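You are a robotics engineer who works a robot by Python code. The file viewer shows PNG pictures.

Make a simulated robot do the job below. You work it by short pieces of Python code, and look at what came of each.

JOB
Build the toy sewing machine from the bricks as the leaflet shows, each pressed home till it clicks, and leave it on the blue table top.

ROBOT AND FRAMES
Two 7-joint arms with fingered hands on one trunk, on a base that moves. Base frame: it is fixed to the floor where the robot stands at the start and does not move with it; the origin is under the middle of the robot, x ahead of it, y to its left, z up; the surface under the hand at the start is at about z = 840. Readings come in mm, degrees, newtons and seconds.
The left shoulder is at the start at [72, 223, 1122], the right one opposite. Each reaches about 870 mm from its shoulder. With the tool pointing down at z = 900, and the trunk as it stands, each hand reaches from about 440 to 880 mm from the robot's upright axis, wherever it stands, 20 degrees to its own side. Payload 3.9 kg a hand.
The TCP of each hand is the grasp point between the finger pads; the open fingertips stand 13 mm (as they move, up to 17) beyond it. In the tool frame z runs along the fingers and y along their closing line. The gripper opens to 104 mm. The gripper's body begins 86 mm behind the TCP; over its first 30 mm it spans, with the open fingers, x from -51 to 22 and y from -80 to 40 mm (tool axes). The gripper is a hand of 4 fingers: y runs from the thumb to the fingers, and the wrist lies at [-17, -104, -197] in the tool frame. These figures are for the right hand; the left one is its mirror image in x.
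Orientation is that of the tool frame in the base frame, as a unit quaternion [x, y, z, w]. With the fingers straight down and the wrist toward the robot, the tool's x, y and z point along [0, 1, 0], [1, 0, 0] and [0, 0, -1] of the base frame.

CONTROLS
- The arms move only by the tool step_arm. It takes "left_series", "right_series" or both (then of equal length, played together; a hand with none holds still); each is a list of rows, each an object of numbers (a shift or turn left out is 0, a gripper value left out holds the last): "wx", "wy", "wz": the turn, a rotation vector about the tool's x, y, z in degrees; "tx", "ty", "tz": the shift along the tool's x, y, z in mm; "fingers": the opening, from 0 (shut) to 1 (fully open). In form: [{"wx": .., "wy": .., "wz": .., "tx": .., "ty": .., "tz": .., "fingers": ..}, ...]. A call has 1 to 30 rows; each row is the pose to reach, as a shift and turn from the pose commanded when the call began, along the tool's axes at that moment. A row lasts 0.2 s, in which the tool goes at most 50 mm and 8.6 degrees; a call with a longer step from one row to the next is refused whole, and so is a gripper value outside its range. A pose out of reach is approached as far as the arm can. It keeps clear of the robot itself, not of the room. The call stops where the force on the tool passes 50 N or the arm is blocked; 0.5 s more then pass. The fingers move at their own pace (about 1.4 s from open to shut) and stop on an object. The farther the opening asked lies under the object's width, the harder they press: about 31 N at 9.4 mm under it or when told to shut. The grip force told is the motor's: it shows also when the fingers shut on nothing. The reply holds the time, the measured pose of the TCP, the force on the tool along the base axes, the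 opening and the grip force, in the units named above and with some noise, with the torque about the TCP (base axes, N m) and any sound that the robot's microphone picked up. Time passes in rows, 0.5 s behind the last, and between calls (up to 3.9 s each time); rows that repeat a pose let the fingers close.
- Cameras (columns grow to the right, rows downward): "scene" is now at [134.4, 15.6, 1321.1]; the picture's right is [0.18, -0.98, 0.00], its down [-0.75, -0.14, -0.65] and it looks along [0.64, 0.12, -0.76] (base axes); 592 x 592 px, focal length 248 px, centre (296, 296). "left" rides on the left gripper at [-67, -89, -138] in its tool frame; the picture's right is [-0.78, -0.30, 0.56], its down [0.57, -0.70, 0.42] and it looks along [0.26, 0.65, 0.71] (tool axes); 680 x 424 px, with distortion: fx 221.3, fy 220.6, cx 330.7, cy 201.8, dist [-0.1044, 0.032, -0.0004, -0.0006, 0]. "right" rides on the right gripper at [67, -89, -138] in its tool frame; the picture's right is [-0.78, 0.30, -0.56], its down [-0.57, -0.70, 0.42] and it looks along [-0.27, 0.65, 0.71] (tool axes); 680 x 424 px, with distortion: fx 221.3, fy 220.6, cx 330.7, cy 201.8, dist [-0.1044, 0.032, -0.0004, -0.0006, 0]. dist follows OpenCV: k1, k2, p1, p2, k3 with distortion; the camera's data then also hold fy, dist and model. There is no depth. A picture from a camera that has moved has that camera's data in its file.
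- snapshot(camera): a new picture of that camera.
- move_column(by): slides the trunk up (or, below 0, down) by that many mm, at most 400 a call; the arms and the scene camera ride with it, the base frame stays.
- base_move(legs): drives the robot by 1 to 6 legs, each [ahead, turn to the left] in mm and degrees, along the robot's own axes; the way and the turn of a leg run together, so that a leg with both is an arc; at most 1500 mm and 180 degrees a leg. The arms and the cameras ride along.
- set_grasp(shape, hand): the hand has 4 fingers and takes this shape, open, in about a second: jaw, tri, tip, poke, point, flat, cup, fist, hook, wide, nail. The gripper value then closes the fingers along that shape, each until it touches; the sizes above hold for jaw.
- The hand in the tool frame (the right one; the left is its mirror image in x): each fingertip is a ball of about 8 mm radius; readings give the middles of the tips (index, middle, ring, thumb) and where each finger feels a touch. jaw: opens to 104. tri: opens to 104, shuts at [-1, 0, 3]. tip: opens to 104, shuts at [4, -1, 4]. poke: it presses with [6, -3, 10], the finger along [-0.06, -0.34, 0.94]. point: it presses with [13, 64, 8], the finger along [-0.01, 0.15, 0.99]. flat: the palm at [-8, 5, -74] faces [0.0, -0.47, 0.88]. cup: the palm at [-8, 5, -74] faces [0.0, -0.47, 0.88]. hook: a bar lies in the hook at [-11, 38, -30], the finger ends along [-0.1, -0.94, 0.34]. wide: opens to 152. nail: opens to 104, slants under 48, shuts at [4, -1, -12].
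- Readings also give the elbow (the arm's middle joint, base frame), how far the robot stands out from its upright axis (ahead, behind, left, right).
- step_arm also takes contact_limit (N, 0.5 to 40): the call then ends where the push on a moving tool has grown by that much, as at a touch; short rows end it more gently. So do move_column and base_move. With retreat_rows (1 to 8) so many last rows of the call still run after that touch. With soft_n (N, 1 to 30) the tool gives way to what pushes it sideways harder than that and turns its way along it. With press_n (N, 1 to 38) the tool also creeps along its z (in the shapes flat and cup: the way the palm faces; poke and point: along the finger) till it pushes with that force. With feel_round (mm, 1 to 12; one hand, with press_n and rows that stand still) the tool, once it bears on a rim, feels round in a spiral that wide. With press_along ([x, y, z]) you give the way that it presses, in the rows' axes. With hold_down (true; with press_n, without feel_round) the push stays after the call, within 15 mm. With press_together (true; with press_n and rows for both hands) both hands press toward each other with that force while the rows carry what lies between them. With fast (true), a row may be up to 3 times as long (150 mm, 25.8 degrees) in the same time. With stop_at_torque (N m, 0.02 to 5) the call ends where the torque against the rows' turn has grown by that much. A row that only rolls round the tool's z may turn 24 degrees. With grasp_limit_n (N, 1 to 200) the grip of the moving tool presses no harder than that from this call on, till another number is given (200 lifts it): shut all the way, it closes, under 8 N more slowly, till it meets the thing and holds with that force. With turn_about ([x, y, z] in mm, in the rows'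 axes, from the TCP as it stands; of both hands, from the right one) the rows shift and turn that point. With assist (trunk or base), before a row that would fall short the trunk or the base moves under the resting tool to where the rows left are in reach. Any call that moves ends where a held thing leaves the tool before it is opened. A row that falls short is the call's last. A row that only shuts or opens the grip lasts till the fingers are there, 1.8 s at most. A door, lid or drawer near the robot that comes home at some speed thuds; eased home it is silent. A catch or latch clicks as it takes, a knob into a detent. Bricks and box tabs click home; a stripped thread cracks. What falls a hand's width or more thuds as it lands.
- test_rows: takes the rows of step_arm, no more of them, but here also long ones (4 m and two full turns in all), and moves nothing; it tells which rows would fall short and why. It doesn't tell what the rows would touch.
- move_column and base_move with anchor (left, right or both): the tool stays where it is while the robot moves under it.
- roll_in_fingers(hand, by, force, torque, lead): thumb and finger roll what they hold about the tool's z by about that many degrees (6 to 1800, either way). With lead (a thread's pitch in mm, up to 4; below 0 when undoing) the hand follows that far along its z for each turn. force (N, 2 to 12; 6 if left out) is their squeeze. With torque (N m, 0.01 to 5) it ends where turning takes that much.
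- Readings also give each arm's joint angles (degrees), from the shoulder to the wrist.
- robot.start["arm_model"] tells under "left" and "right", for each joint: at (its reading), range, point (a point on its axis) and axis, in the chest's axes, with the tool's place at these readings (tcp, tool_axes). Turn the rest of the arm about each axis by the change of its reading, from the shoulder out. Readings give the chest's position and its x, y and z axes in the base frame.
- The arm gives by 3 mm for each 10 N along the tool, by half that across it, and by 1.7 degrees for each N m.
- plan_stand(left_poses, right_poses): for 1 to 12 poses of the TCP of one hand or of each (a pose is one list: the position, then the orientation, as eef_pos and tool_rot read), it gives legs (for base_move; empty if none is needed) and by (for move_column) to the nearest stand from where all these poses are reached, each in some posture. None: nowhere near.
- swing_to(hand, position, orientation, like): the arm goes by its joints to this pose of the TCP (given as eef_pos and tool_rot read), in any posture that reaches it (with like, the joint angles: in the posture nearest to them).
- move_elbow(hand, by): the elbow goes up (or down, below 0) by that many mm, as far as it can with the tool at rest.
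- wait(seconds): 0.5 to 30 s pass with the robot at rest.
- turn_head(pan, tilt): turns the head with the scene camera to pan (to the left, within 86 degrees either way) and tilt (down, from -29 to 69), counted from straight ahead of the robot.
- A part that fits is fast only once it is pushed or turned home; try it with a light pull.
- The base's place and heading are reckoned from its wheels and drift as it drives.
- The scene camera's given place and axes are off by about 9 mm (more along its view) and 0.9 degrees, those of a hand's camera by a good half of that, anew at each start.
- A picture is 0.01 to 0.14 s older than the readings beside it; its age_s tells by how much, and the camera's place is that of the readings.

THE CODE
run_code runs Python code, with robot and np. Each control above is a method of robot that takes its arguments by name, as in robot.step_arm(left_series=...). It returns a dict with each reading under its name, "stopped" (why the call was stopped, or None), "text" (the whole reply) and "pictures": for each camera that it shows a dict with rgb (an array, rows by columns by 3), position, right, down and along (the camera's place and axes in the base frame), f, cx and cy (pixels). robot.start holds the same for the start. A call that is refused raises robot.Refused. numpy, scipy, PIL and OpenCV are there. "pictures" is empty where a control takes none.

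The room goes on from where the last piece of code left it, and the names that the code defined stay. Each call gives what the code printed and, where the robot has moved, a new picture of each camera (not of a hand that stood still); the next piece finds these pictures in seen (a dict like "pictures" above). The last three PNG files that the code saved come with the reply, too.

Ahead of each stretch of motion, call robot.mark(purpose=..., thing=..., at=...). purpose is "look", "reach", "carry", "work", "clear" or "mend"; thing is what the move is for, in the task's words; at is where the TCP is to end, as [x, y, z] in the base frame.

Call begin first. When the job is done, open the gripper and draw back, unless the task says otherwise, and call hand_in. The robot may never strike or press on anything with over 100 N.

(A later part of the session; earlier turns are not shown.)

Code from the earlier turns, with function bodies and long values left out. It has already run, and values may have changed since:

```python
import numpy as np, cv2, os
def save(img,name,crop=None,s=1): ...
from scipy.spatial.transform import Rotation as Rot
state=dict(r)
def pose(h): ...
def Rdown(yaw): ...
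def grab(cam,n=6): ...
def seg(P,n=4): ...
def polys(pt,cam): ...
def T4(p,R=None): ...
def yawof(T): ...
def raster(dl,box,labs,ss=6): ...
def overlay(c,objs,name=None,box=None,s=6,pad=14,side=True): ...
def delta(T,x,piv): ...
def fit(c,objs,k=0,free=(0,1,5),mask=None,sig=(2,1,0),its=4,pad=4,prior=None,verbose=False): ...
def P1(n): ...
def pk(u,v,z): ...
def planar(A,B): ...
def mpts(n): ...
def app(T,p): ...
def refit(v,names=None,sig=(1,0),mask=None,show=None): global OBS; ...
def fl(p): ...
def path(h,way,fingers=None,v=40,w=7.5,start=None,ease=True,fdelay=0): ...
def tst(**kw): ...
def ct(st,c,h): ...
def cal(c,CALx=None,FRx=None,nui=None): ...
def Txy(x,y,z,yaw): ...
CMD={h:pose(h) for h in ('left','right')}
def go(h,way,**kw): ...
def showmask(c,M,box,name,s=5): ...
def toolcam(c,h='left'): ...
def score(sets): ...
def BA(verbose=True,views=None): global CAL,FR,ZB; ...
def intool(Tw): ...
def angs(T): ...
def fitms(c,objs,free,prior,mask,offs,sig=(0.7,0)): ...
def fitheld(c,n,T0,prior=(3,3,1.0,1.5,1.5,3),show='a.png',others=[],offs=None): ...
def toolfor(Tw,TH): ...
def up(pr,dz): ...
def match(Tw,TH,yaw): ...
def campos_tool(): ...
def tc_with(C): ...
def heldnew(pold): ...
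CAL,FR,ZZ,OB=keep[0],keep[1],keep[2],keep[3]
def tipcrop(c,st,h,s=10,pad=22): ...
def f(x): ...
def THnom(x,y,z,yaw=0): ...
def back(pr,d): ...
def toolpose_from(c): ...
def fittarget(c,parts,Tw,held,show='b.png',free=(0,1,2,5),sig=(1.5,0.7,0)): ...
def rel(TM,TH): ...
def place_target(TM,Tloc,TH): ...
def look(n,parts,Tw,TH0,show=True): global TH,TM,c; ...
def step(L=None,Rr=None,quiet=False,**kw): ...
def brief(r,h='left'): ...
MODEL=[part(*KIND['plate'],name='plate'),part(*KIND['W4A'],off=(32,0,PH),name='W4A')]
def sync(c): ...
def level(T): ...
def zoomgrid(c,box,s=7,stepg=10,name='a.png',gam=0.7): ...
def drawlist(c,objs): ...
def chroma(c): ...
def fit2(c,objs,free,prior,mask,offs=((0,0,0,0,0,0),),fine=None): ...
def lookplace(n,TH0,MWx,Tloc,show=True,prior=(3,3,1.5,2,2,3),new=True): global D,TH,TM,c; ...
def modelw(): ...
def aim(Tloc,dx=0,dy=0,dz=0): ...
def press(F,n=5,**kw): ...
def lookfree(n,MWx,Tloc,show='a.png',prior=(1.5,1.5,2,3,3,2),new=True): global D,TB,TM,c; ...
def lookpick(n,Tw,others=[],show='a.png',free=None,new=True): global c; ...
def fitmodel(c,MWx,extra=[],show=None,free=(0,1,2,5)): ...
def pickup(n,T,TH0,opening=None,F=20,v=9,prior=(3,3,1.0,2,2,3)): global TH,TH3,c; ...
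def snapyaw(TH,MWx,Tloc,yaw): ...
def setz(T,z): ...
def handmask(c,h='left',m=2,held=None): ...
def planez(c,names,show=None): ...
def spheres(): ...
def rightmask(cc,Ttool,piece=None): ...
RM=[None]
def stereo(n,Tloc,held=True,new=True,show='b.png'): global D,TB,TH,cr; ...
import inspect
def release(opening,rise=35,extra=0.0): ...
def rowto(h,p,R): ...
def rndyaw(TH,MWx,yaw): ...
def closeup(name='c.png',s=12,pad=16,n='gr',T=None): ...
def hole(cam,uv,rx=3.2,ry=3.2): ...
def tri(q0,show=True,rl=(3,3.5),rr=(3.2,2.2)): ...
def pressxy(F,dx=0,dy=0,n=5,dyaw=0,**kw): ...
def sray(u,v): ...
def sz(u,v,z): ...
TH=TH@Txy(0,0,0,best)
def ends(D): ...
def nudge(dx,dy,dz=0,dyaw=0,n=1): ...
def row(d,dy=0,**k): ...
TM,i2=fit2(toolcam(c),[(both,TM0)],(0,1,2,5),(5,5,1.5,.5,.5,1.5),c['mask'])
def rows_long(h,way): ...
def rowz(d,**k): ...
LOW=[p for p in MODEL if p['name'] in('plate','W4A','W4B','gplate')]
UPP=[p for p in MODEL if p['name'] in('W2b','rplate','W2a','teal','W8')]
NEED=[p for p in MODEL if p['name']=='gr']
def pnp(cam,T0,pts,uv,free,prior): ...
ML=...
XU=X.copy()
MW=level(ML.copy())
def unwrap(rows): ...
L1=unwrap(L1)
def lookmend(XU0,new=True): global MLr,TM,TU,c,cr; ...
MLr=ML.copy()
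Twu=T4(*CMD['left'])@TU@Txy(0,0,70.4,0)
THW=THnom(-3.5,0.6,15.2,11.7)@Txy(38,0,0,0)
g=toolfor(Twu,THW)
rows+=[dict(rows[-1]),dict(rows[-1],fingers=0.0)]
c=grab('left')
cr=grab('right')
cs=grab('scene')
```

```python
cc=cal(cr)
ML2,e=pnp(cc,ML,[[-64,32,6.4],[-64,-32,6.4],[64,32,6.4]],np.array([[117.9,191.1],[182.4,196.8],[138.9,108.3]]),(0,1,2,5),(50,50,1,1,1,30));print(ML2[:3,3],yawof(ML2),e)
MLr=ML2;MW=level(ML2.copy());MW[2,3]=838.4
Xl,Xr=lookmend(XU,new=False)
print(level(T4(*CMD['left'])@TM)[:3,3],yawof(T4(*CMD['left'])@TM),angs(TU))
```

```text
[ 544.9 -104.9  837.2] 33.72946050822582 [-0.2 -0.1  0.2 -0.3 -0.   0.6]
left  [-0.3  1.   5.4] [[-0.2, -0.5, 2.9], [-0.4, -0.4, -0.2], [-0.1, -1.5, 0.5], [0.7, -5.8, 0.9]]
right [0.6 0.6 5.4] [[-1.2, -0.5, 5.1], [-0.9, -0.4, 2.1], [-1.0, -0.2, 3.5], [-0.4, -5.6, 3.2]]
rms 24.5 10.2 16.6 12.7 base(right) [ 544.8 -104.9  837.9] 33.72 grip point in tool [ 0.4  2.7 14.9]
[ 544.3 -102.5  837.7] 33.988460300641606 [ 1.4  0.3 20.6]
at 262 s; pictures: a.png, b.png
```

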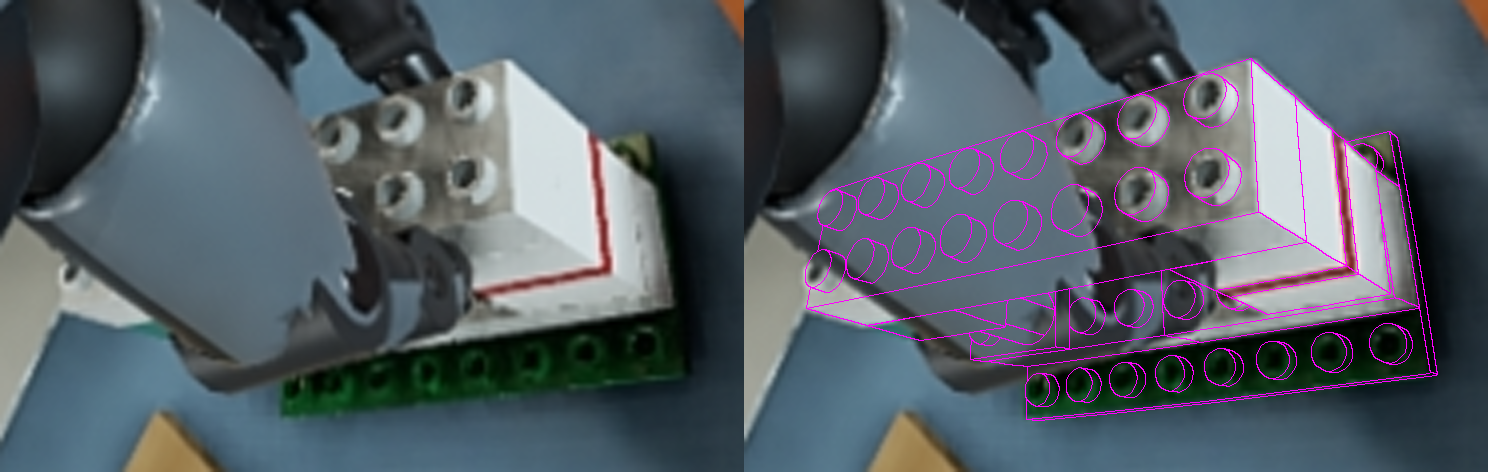

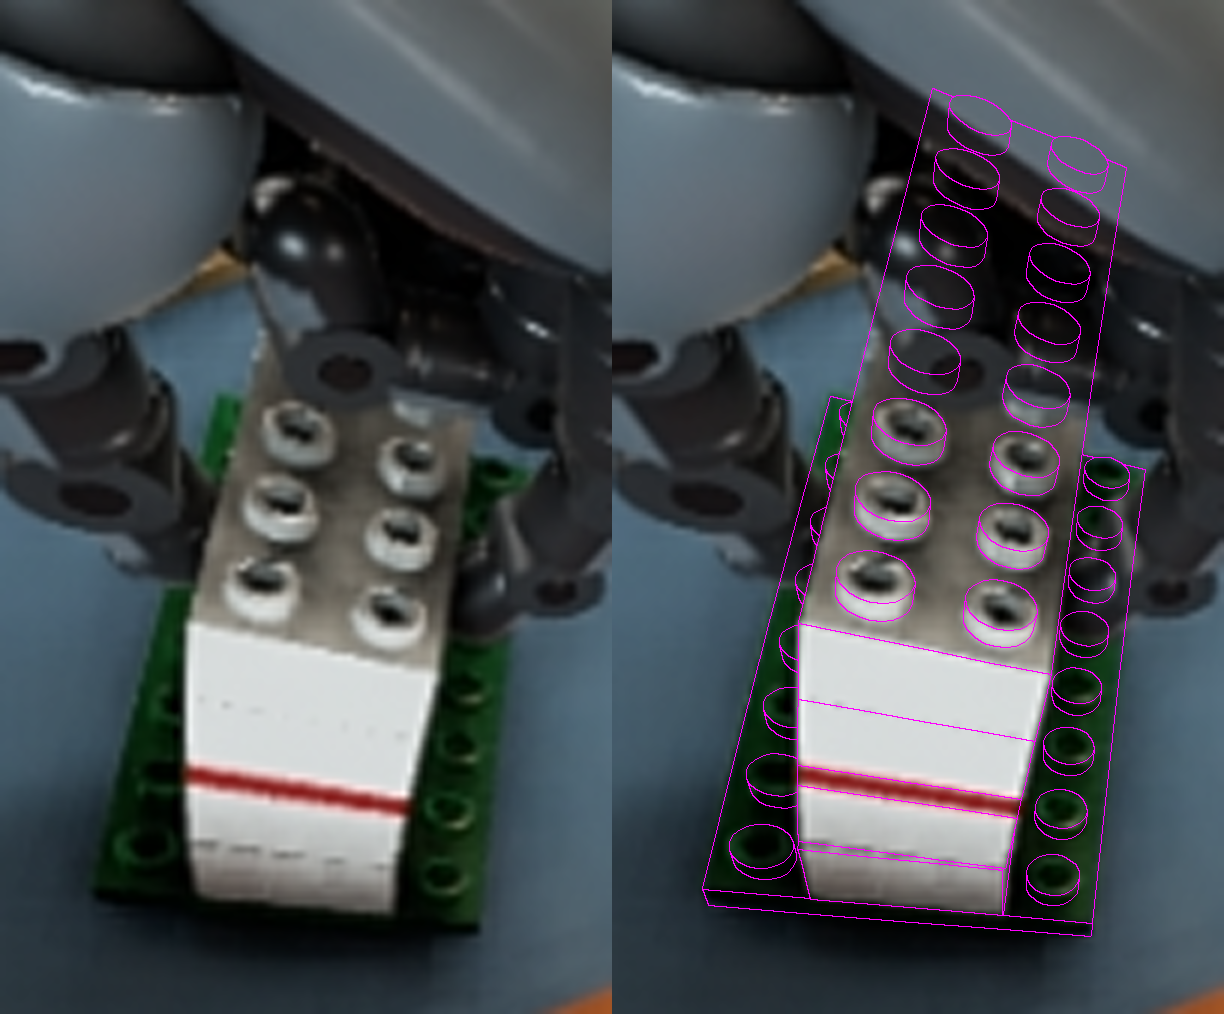

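```python
MW=level(T4(*CMD['left'])@TM)
R=CMD['left'][1];v=R.inv().apply([0,0,-1.]);d=R.inv().apply(MW[:3,:3]@[-0.2,5.8,0]);w=R.inv().apply(MW[:3,:3]@[-5.2,0,0])
rows=[dict(zip(('tx','ty','tz','wx','wy','wz'),[float(x) for x in np.r_[d,w]*k])) for k in (0.1,0.3,0.55,0.8,1,1)]
r=step(rows,press_n=8,press_along=[float(x) for x in v])
Xl,Xr=lookmend(Txy(0,0,0.7,0))
```

```text
stopped: None | t 263.6 | pos [ 511.1 -122.8  923. ] yaw -35.57 tilt -1.30 1.27 | F [2.1, 0.1, 8.3] M [-0.02, 0.01, -0.12] | open 24.0 28.5
   tips [[-9.4, 19.5, 3.9], [10.8, -2.4, -56.8], [29.7, -4.0, -65.5], [3.4, -19.9, 1.1]]
   >> left_touch: [[-6.5, 16.1, 3.9], -, -, [0.7, -15.0, 2.2]]
   meas-cmd [ 0.3 -0.8  4.5]
left  [-0.3 -0.  -0.4] [[-0.3, -0.1, 1.1], [-0.4, -0.1, 1.4], [-0.3, -0.5, 1.2], [-0.3, 0.3, 1.2]]
right [ 1.1 -0.  -0.2] [[-1.4, 0.1, 3.2], [-0.8, 0.1, 3.4], [-1.3, 1.9, 3.3], [-1.1, 0.6, 3.3]]
rms 17.4 9.1 18.3 11.5 base(right) [ 545.2 -102.1  833.7] 35.35 grip point in tool [-0.5  2.2 14.3]
at 264 s; pictures: scene, left, a.png, b.png
```

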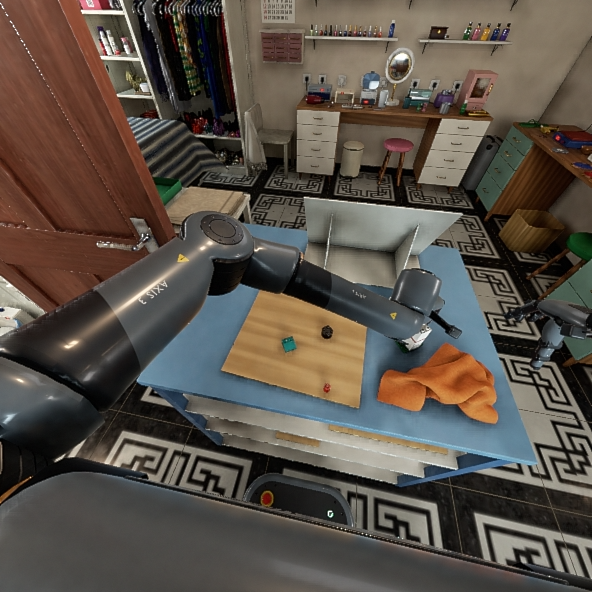

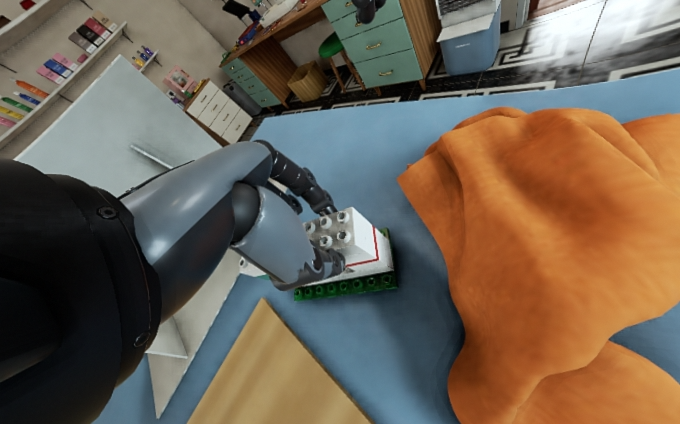

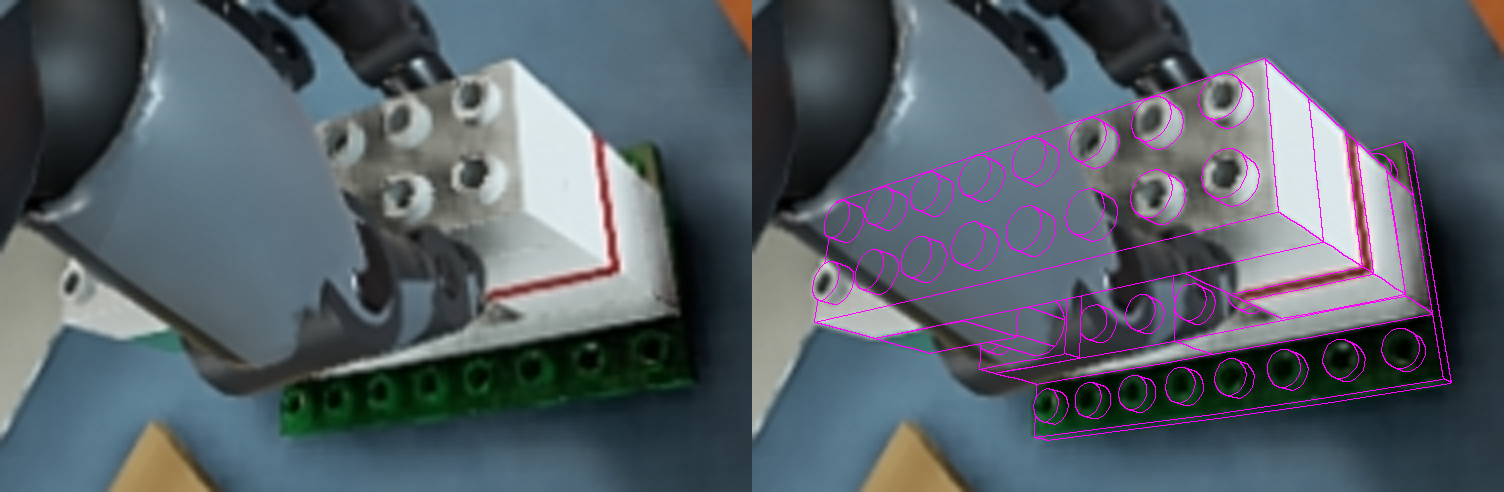

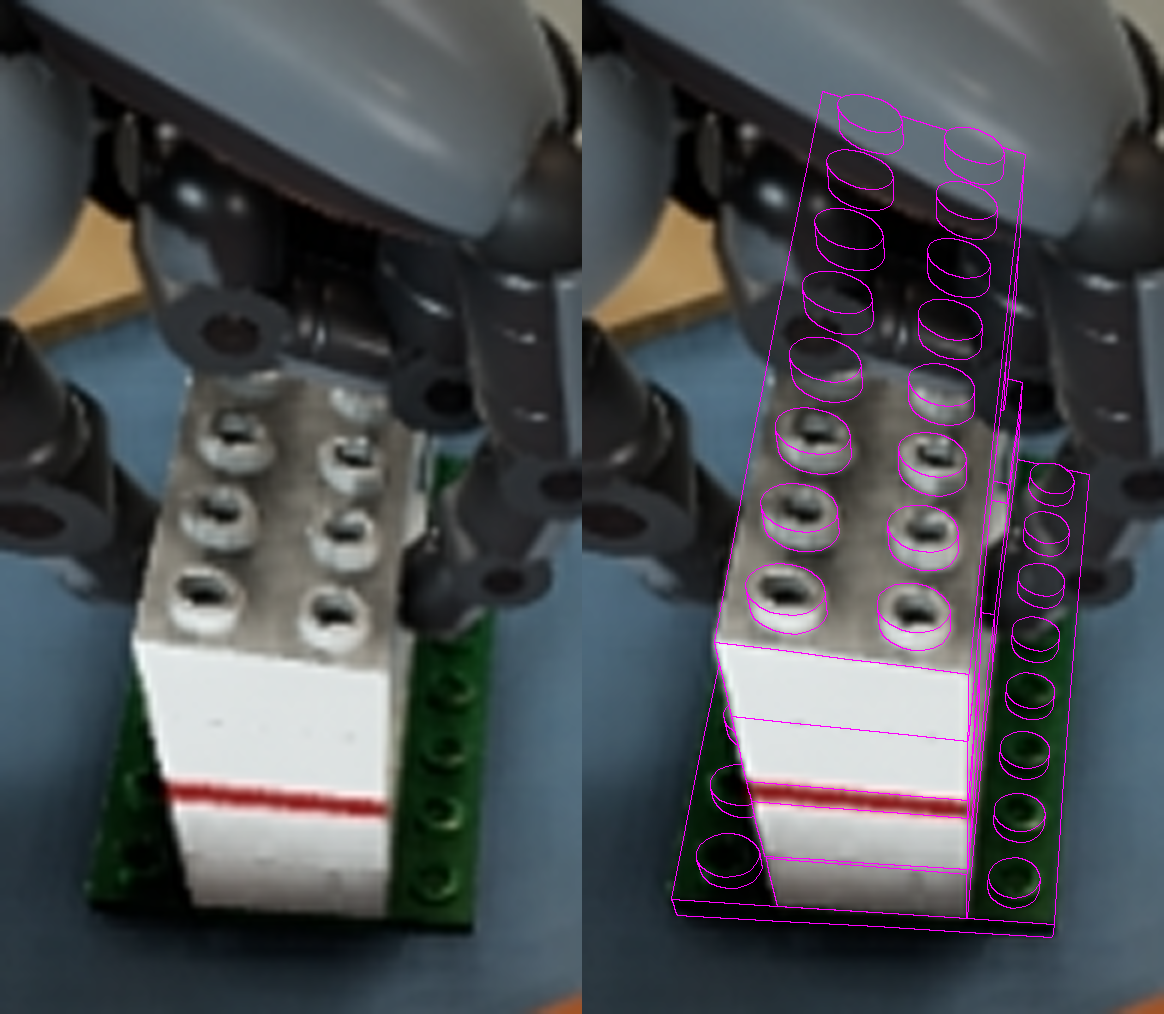

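```python
r=pressxy(23,0.2,0.4,6)
Xl,Xr=lookmend(Txy(0,0,0.3,0))
```

```text
stopped: None | t 265.1 | pos [ 510.2 -123.9  921.4] yaw -35.21 tilt -1.56 1.77 | F [0.8, -1.2, 22.9] M [-0.01, 0.03, 0.18] | open 24.5 28.3
   tips [[-9.8, 20.1, 4.1], [10.8, -2.4, -56.8], [29.7, -4.0, -65.5], [5.8, -19.0, 1.6]]
   >> left_mean force: [-0.02, 0.33, 20.24]
   >> left_touch: [[-7.1, 16.3, 2.6], -, -, [2.9, -14.2, 2.2]]
   >> heard: click, click
   meas-cmd [-0.6 -2.3 12.4]
left  [-0.4  0.3  0.2] [[-0.2, 0.0, 1.2], [-0.4, 0.0, 1.1], [-0.3, -0.6, 0.8], [-0.1, -0.2, 1.1]]
right [ 0.7 -0.2  0.4] [[-1.4, -0.1, 3.5], [-1.0, -0.1, 3.3], [-1.3, 0.9, 3.8], [-1.4, -0.4, 3.4]]
rms 18.1 9.2 17.6 10.0 base(right) [ 545.1 -104.3  833.7] 35.53 grip point in tool [ 0.5  2.6 12.9]
at 265 s; pictures: scene, a.png, b.png
```

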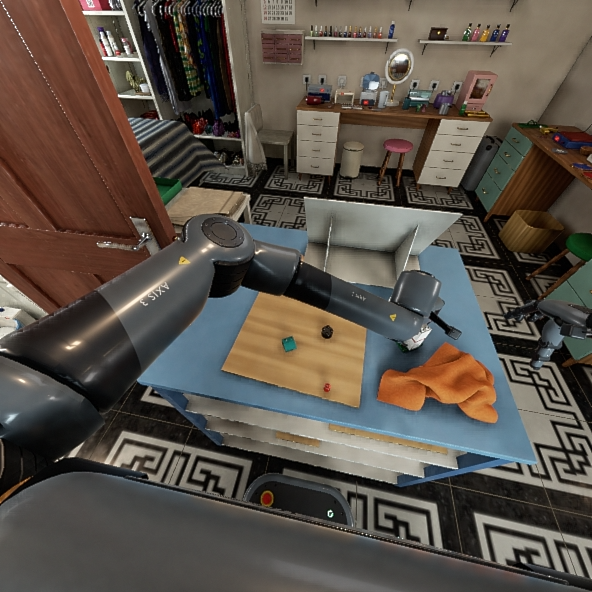

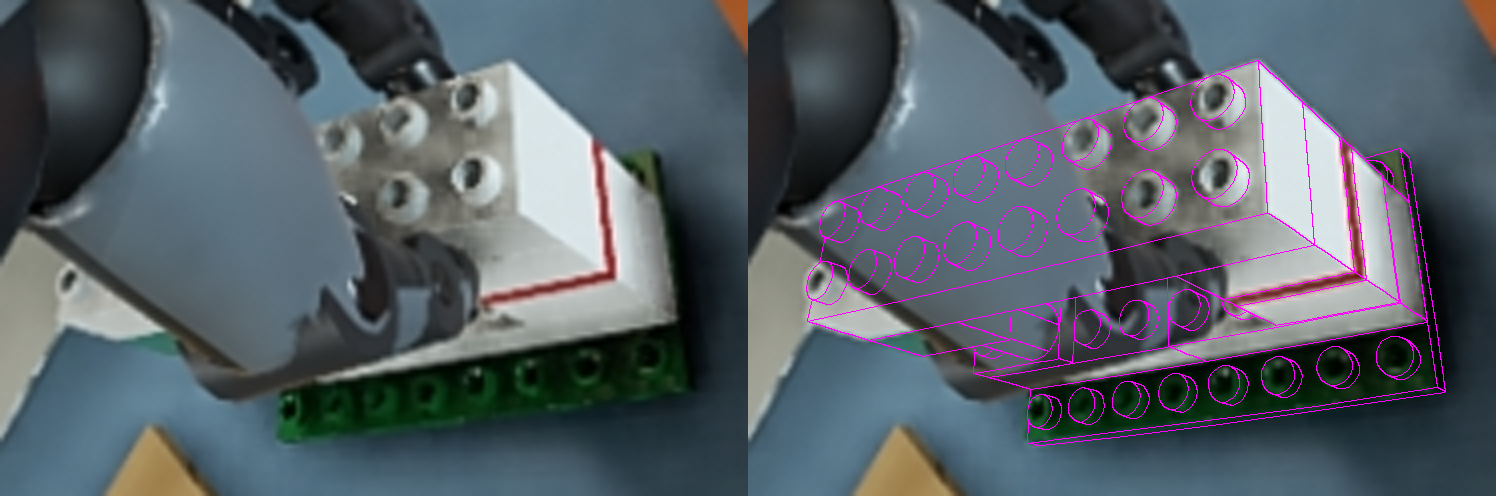

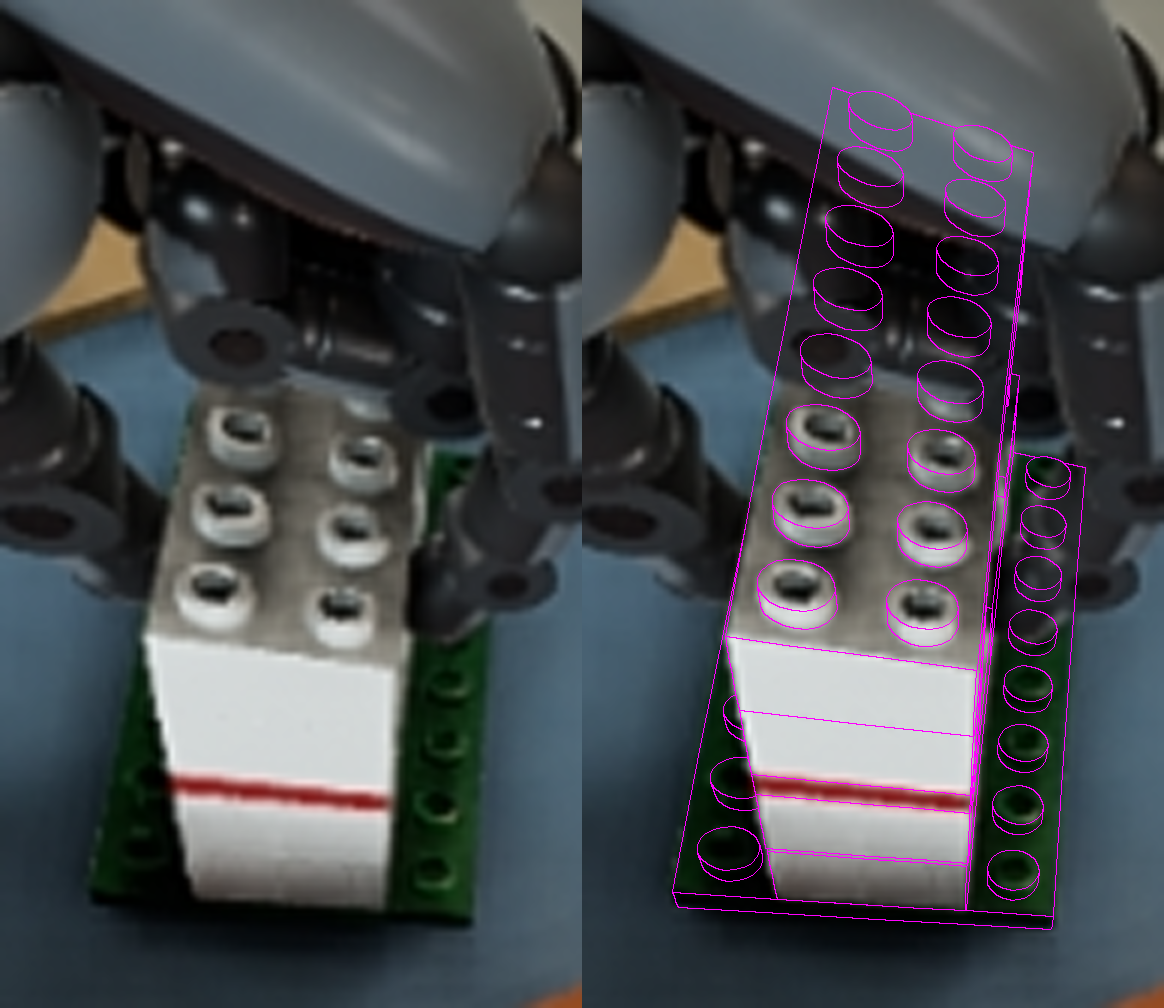

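```python
robot.mark(purpose='clear',thing='white 2x8 brick',at=fl(pose('left')[0]+[0,0,36]))
r=pressxy(4,0,0,5,grasp_limit_n=9)
r=step(release(46/104,36,extra=0.3))
def lookall(show='a.png',prior=(6,6,1.5,.5,.5,3)):
    global c,cr,TM,MW
    c=grab('left');cr=grab('right');c['mask']=handmask(c);sync(c)
    TM,i=fit2(toolcam(c),[(MODEL,np.linalg.inv(T4(*CMD['left']))@MW)],(0,1,2,5),prior,c['mask'])
    MW=modelw();print('model (left)',MW[:3,3],round(yawof(MW),2),round(i['rms'],1))
    cc=cal(cr);M0=MW.copy();M0[2,3]=837;mask=rightmask(cc,M0@np.linalg.inv(TM))
    M0,i=fit2(cc,[(MODEL,M0)],(0,1,2,5),(8,8,3,1,1,2),mask);RM[0]=M0;print('model (right)',M0[:3,3],round(yawof(M0),2),round(i['rms'],1))
    overlay(toolcam(c),[(MODEL,TM)],show,s=6);overlay(cc,[(MODEL,M0)],'b.png',s=6)
MW=level(T4(*pose('left'))@np.linalg.inv(T4(*pose('left')))@MW);MW[2,3]=838.4
lookall()
```

```text
stopped: None | t 266.6 | pos [ 511.1 -122.9  922.2] yaw -35.47 tilt -1.30 1.27 | F [0.5, -1.2, 6.0] M [-0.04, -0.02, -0.04] | open 27.4 8.9
   tips [[-8.8, 20.5, 3.9], [10.8, -2.4, -56.8], [29.7, -4.0, -65.5], [4.3, -21.6, 2.3]]
   >> left_mean force: [0.75, -1.27, 8.58]
   >> left_touch: [[-6.6, 16.6, 3.5], -, -, [2.2, -15.1, 2.4]]
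   meas-cmd [ 0.3 -1.3  3.2]
stopped: None | t 269.3 | pos [ 510. -122.  959.] yaw -35.32 tilt -1.35 1.11 | F [-0.8, 0.2, -0.4] M [0.0, 0.0, -0.01] | open 46.1 0.0
   tips [[-8.9, 30.0, 4.2], [10.5, -4.5, -46.2], [30.0, -6.9, -54.0], [-0.5, -32.1, 2.7]]
   meas-cmd [-0.8 -0.4  0.5]
model (left) [ 541.9 -102.1  836.9] 36.21 13.1
model (right) [ 543.4 -102.9  836. ] 35.86 22.9
at 269 s; pictures: scene, left, a.png, b.png
```

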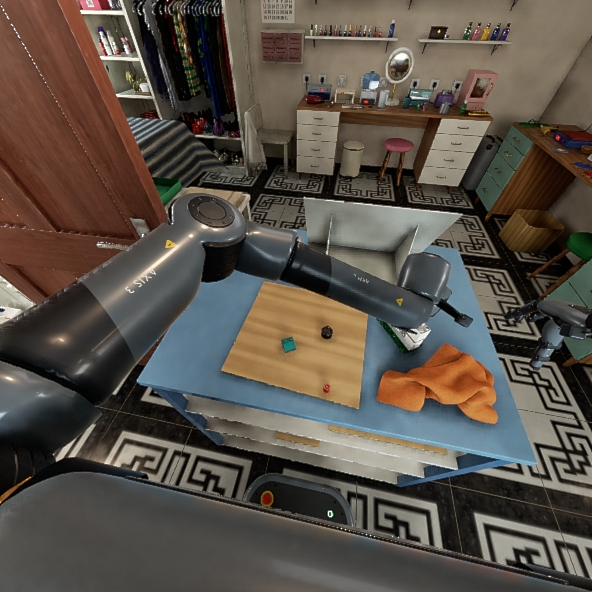

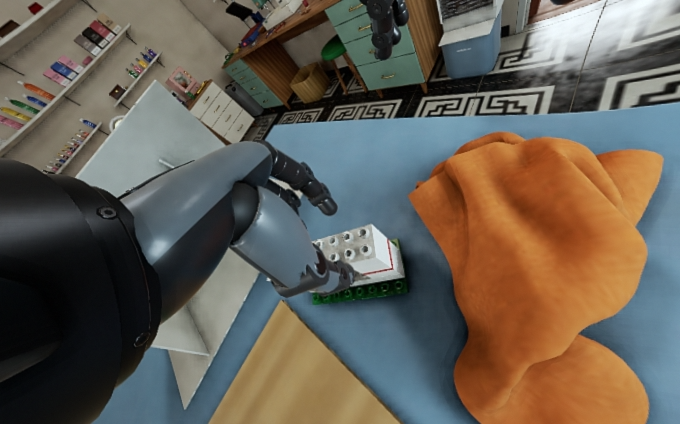

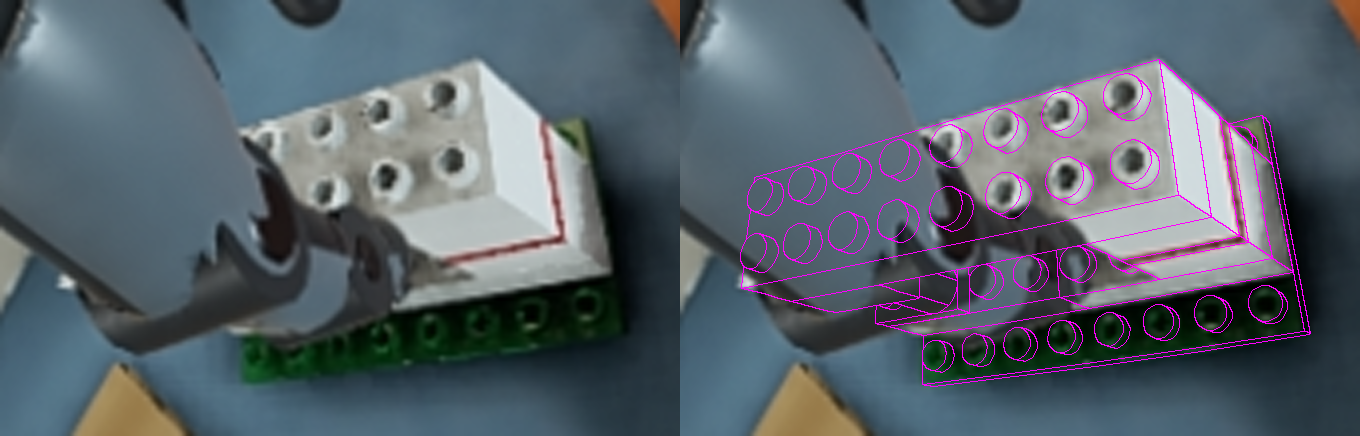

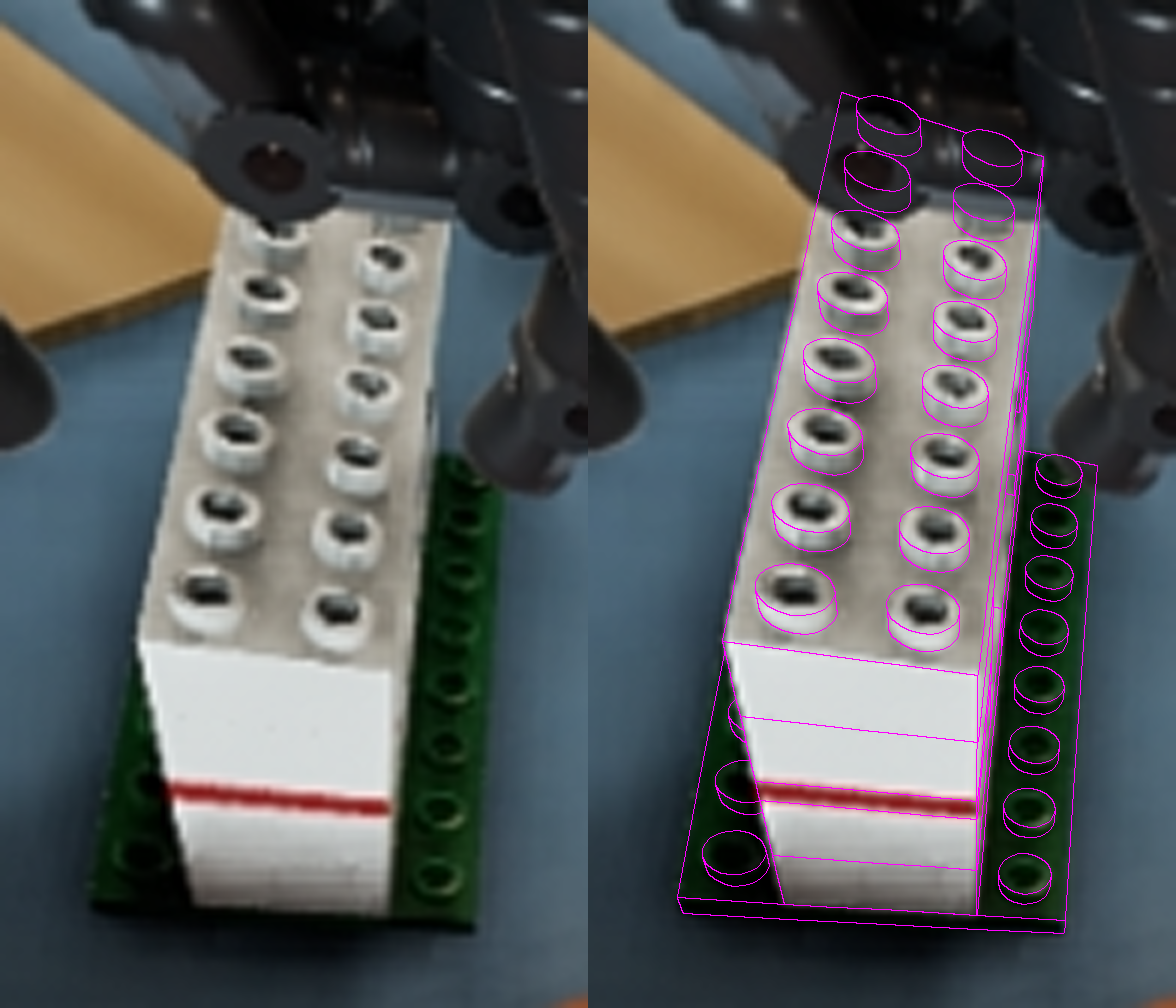

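```python
MW[2,3]=838.0
OB['slope']=T4(np.array([416.6,195.3,845.]),Rot.from_euler('z',36.0,degrees=True).as_matrix())
TH0=THnom(-3.2,0.8,17.0,14.0)@Txy(0,0,0,180)@Txy(-5,0,0,0)
Tw=OB['slope'];g=toolfor(Tw,TH0);y=g[1].apply([0,1,0]);print(g[0],np.degrees(np.arctan2(y[1],y[0])))
robot.mark(purpose='reach',thing='teal 2x2 slope brick',at=fl(g[0]))
L=unwrap(go('left',[(np.array([492,-40,966.]),Rdown(-65)),(np.array([462,70,950.]),Rdown(-115)),(np.array([438,150,928.]),Rdown(-165)),(g[0]+[0,-2,40],Rdown(-208)),up(g,28)],v=40,w=8.3,fingers=46/104));print(len(L))
r=step(L)
print(state['left_joint angles'],state['left_elbow'])
T=lookpick('slope',Tw)
```

```text
[419.2 195.3 862. ] 140.0
26
stopped: None | t 275.0 | pos [419.7 196.9 890.7] yaw 139.69 tilt 0.26 0.25 | F [0.1, 0.0, -0.6] M [-0.03, -0.01, 0.0] | open 46.1 0.1
   tips [[-8.9, 30.0, 4.2], [10.5, -4.5, -46.2], [30.0, -6.9, -54.0], [-0.5, -32.1, 2.7]]
   meas-cmd [0.5 1.6 0.7]
[77.6, 33.7, -90.7, 92.7, 101.9, -101.4, -148.8] [315.4, 390.8, 1228.6]
pick slope [ 2.82  2.34 46.85] [   0.41    0.25 -165.77] vs [ 2.54  2.01 46.34] [   0.41    0.25 -166.3 ] sd [0.11 0.17 0.27 0.27] 8.7
at 275 s; pictures: scene, left, a.png
```

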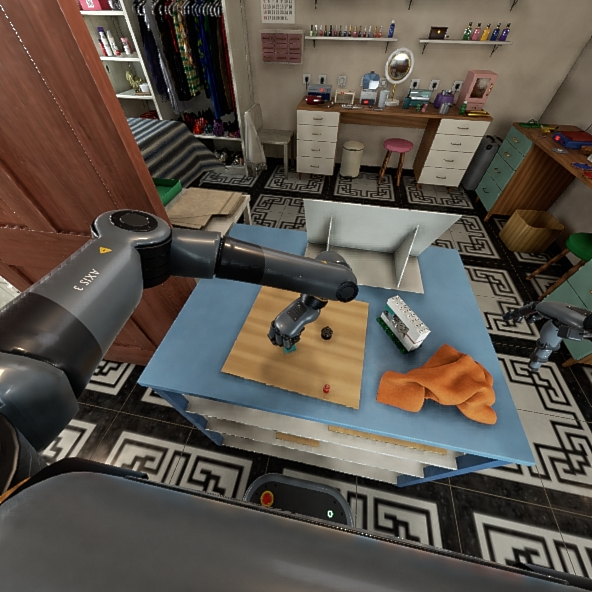

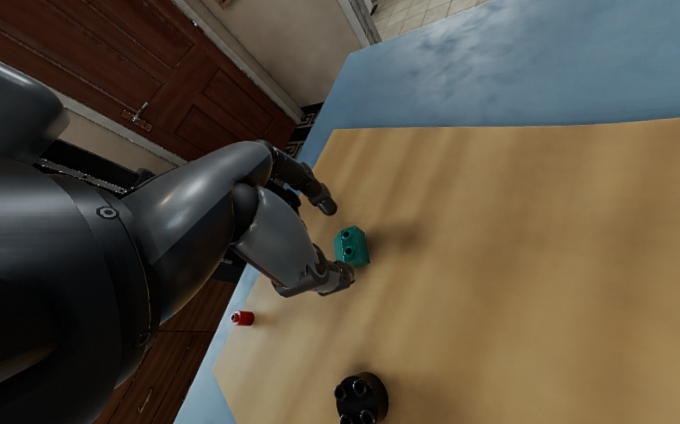

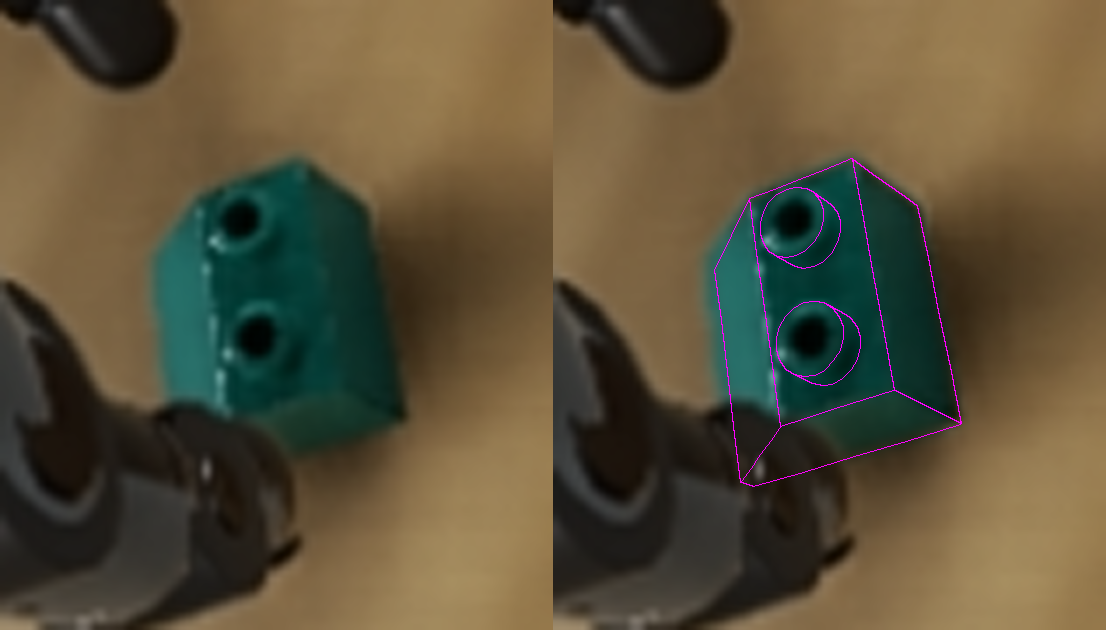

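```python
exec(inspect.getsource(polys).replace('l=3.4','l=LIP[0]'),globals());LIP=[3.4]
tc=toolcam(c);res={}
for l in (3.4,4.8,5.6,6.4,7.5):
    LIP[0]=l;Tq,info=fit(tc,[(P1('slope'),T)],free=(0,1,2,5),mask=c['mask'],sig=(0,),prior=(5,5,0.8,1,1,3),its=6);res[l]=info['rms'];print(l,np.round(Tq[:3,3],2),np.round(angs(Tq),1),round(info['rms'],2))
LIP[0]=min(res,key=res.get);print(LIP)
T=lookpick('slope',Tw,new=False,show='b.png')
r=pickup('slope',T,TH0,F=14)
```

```text
3.4 [ 3.   2.7 47.4] [   0.4    0.3 -165.7] 8.53
4.8 [ 2.9  2.6 47.3] [   0.4    0.3 -165.5] 8.38
5.6 [ 3.   2.9 47.8] [   0.4    0.3 -165.2] 8.24
6.4 [ 3.1  2.9 47.9] [   0.4    0.3 -165.4] 8.16
7.5 [ 3.   2.9 47.9] [   0.4    0.3 -165.2] 8.08
[7.5]
pick slope [ 3.04  3.06 48.11] [   0.41    0.25 -165.26] vs [ 2.54  2.01 46.34] [   0.41    0.25 -166.3 ] sd [0.09 0.15 0.23 0.26] 8.0
stopped: None | t 276.8 | pos [416.  196.1 861.1] yaw 139.29 tilt -0.35 0.22 | F [-1.0, 3.0, 5.8] M [0.17, 0.07, 0.0] | open 38.4 0.0
   tips [[-8.9, 27.4, 5.6], [10.5, -4.5, -46.2], [30.0, -6.9, -54.0], [0.0, -27.3, 2.8]]
   >> left_mean force: [0.12, 1.56, 4.7]
   >> left_touch: [[-13.9, 29.1, 13.1], -, -, [-4.5, -29.5, 12.6]]
   meas-cmd [-2.1  0.6  0.9]
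held3 slope [ 1.78  0.44 17.  ] [  -0.     -0.   -166.26] 7.4
held6 slope [ 1.92  0.94 17.63] [   0.63   -0.4  -166.15] sd [0.09 0.16 0.19 0.25 0.25 0.24] 7.4
at 277 s; pictures: scene, left, b.png, a.png
```

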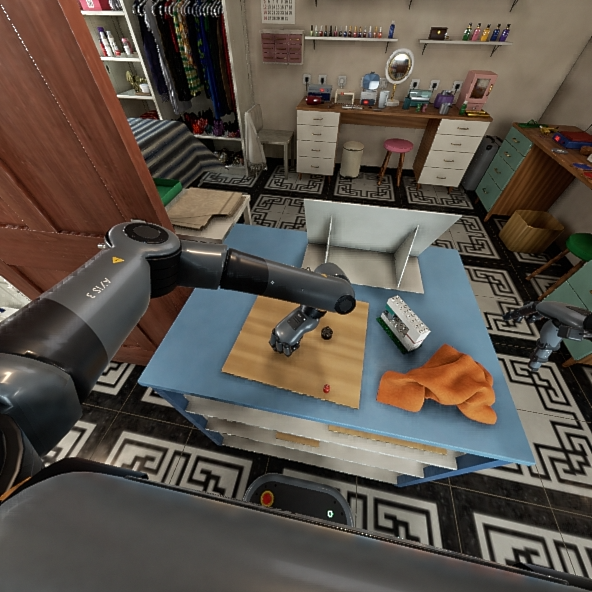

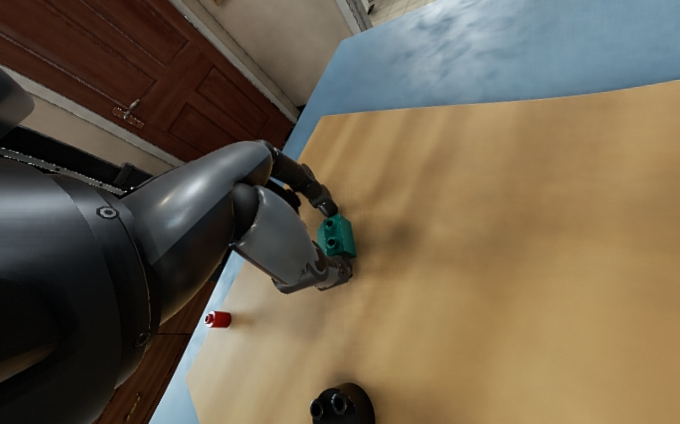

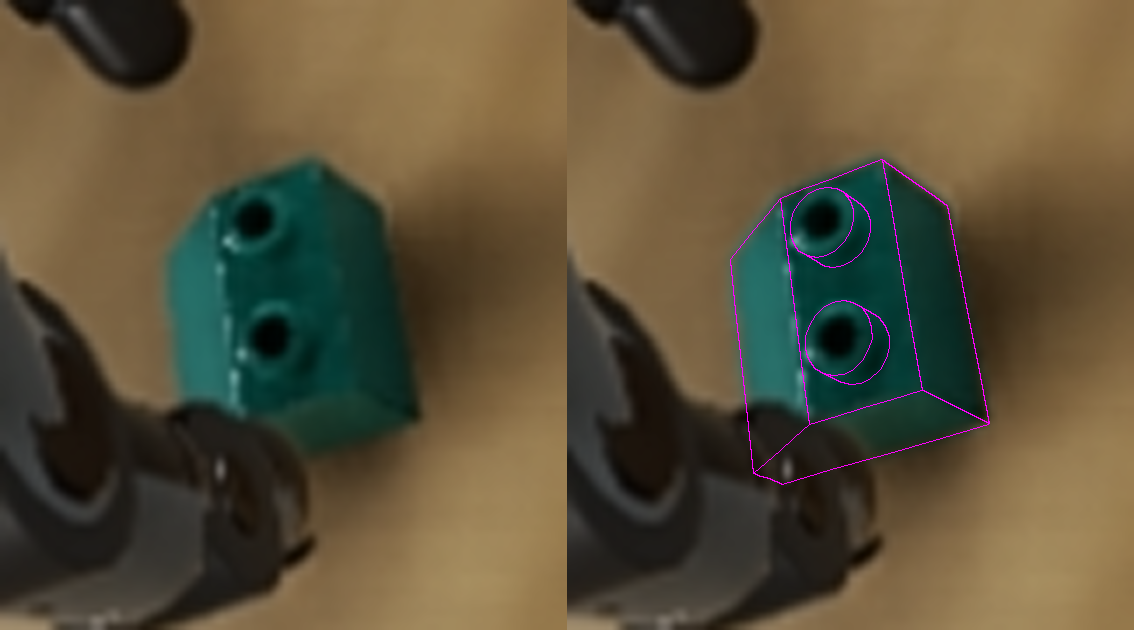

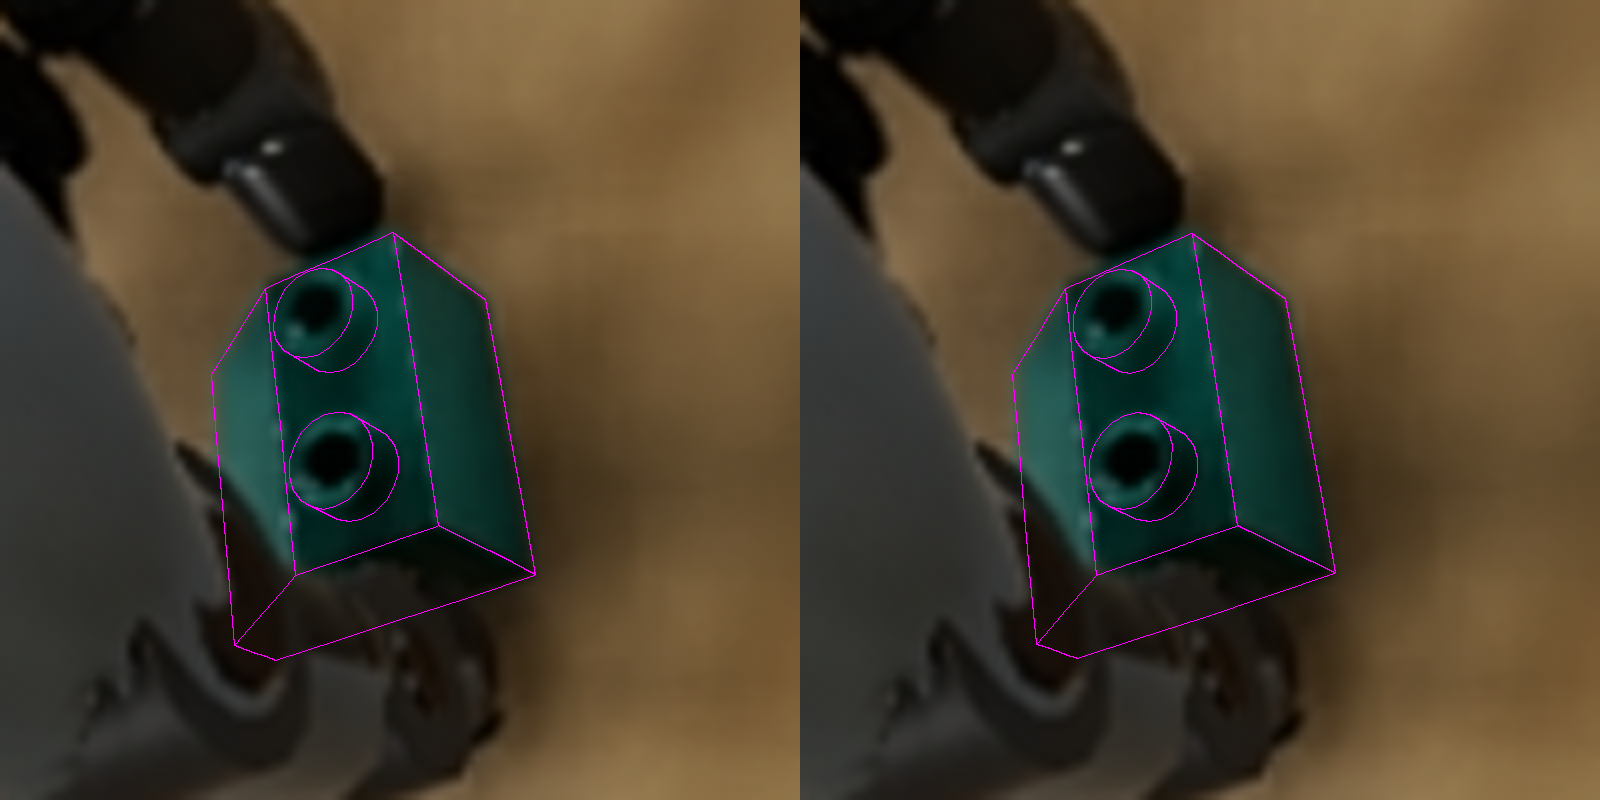

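```python
LIP[0]=6.4
robot.mark(purpose='mend',thing='teal 2x2 slope brick',at=fl(pose('left')[0]+[0,0,0.8]))
r=step([dict(tz=-3.2,fingers=0.0)]*5,grasp_limit_n=14)
c=grab('left');c['mask']=handmask(c,held=(P1('slope'),TH));TH3,TH=fitheld(c,'slope',TH,prior=(3,3,1,3,3,4))
```

```text
stopped: None | t 278.3 | pos [418.5 196.3 862. ] yaw 139.44 tilt -0.10 -0.05 | F [-0.5, 0.2, -0.1] M [0.0, 0.0, -0.02] | open 25.7 14.2
   tips [[-9.5, 20.6, 3.8], [11.0, -3.3, -52.8], [30.7, -6.4, -60.7], [-0.1, -21.1, 2.0]]
   >> left_mean force: [-0.2, 0.04, 0.05]
   >> left_touch: [[-7.3, 15.8, 3.4], -, -, [-0.5, -15.0, 3.2]]
   meas-cmd [ 0.4  0.8 -1.4]
held3 slope [ 2.67  4.63 17.63] [   0.63   -0.39 -163.67] 5.6
held6 slope [ 2.74  4.94 17.64] [   0.01   -1.1  -163.11] sd [0.08 0.12 0.16 0.23 0.22 0.21] 5.6
at 278 s; pictures: scene, left, a.png
```

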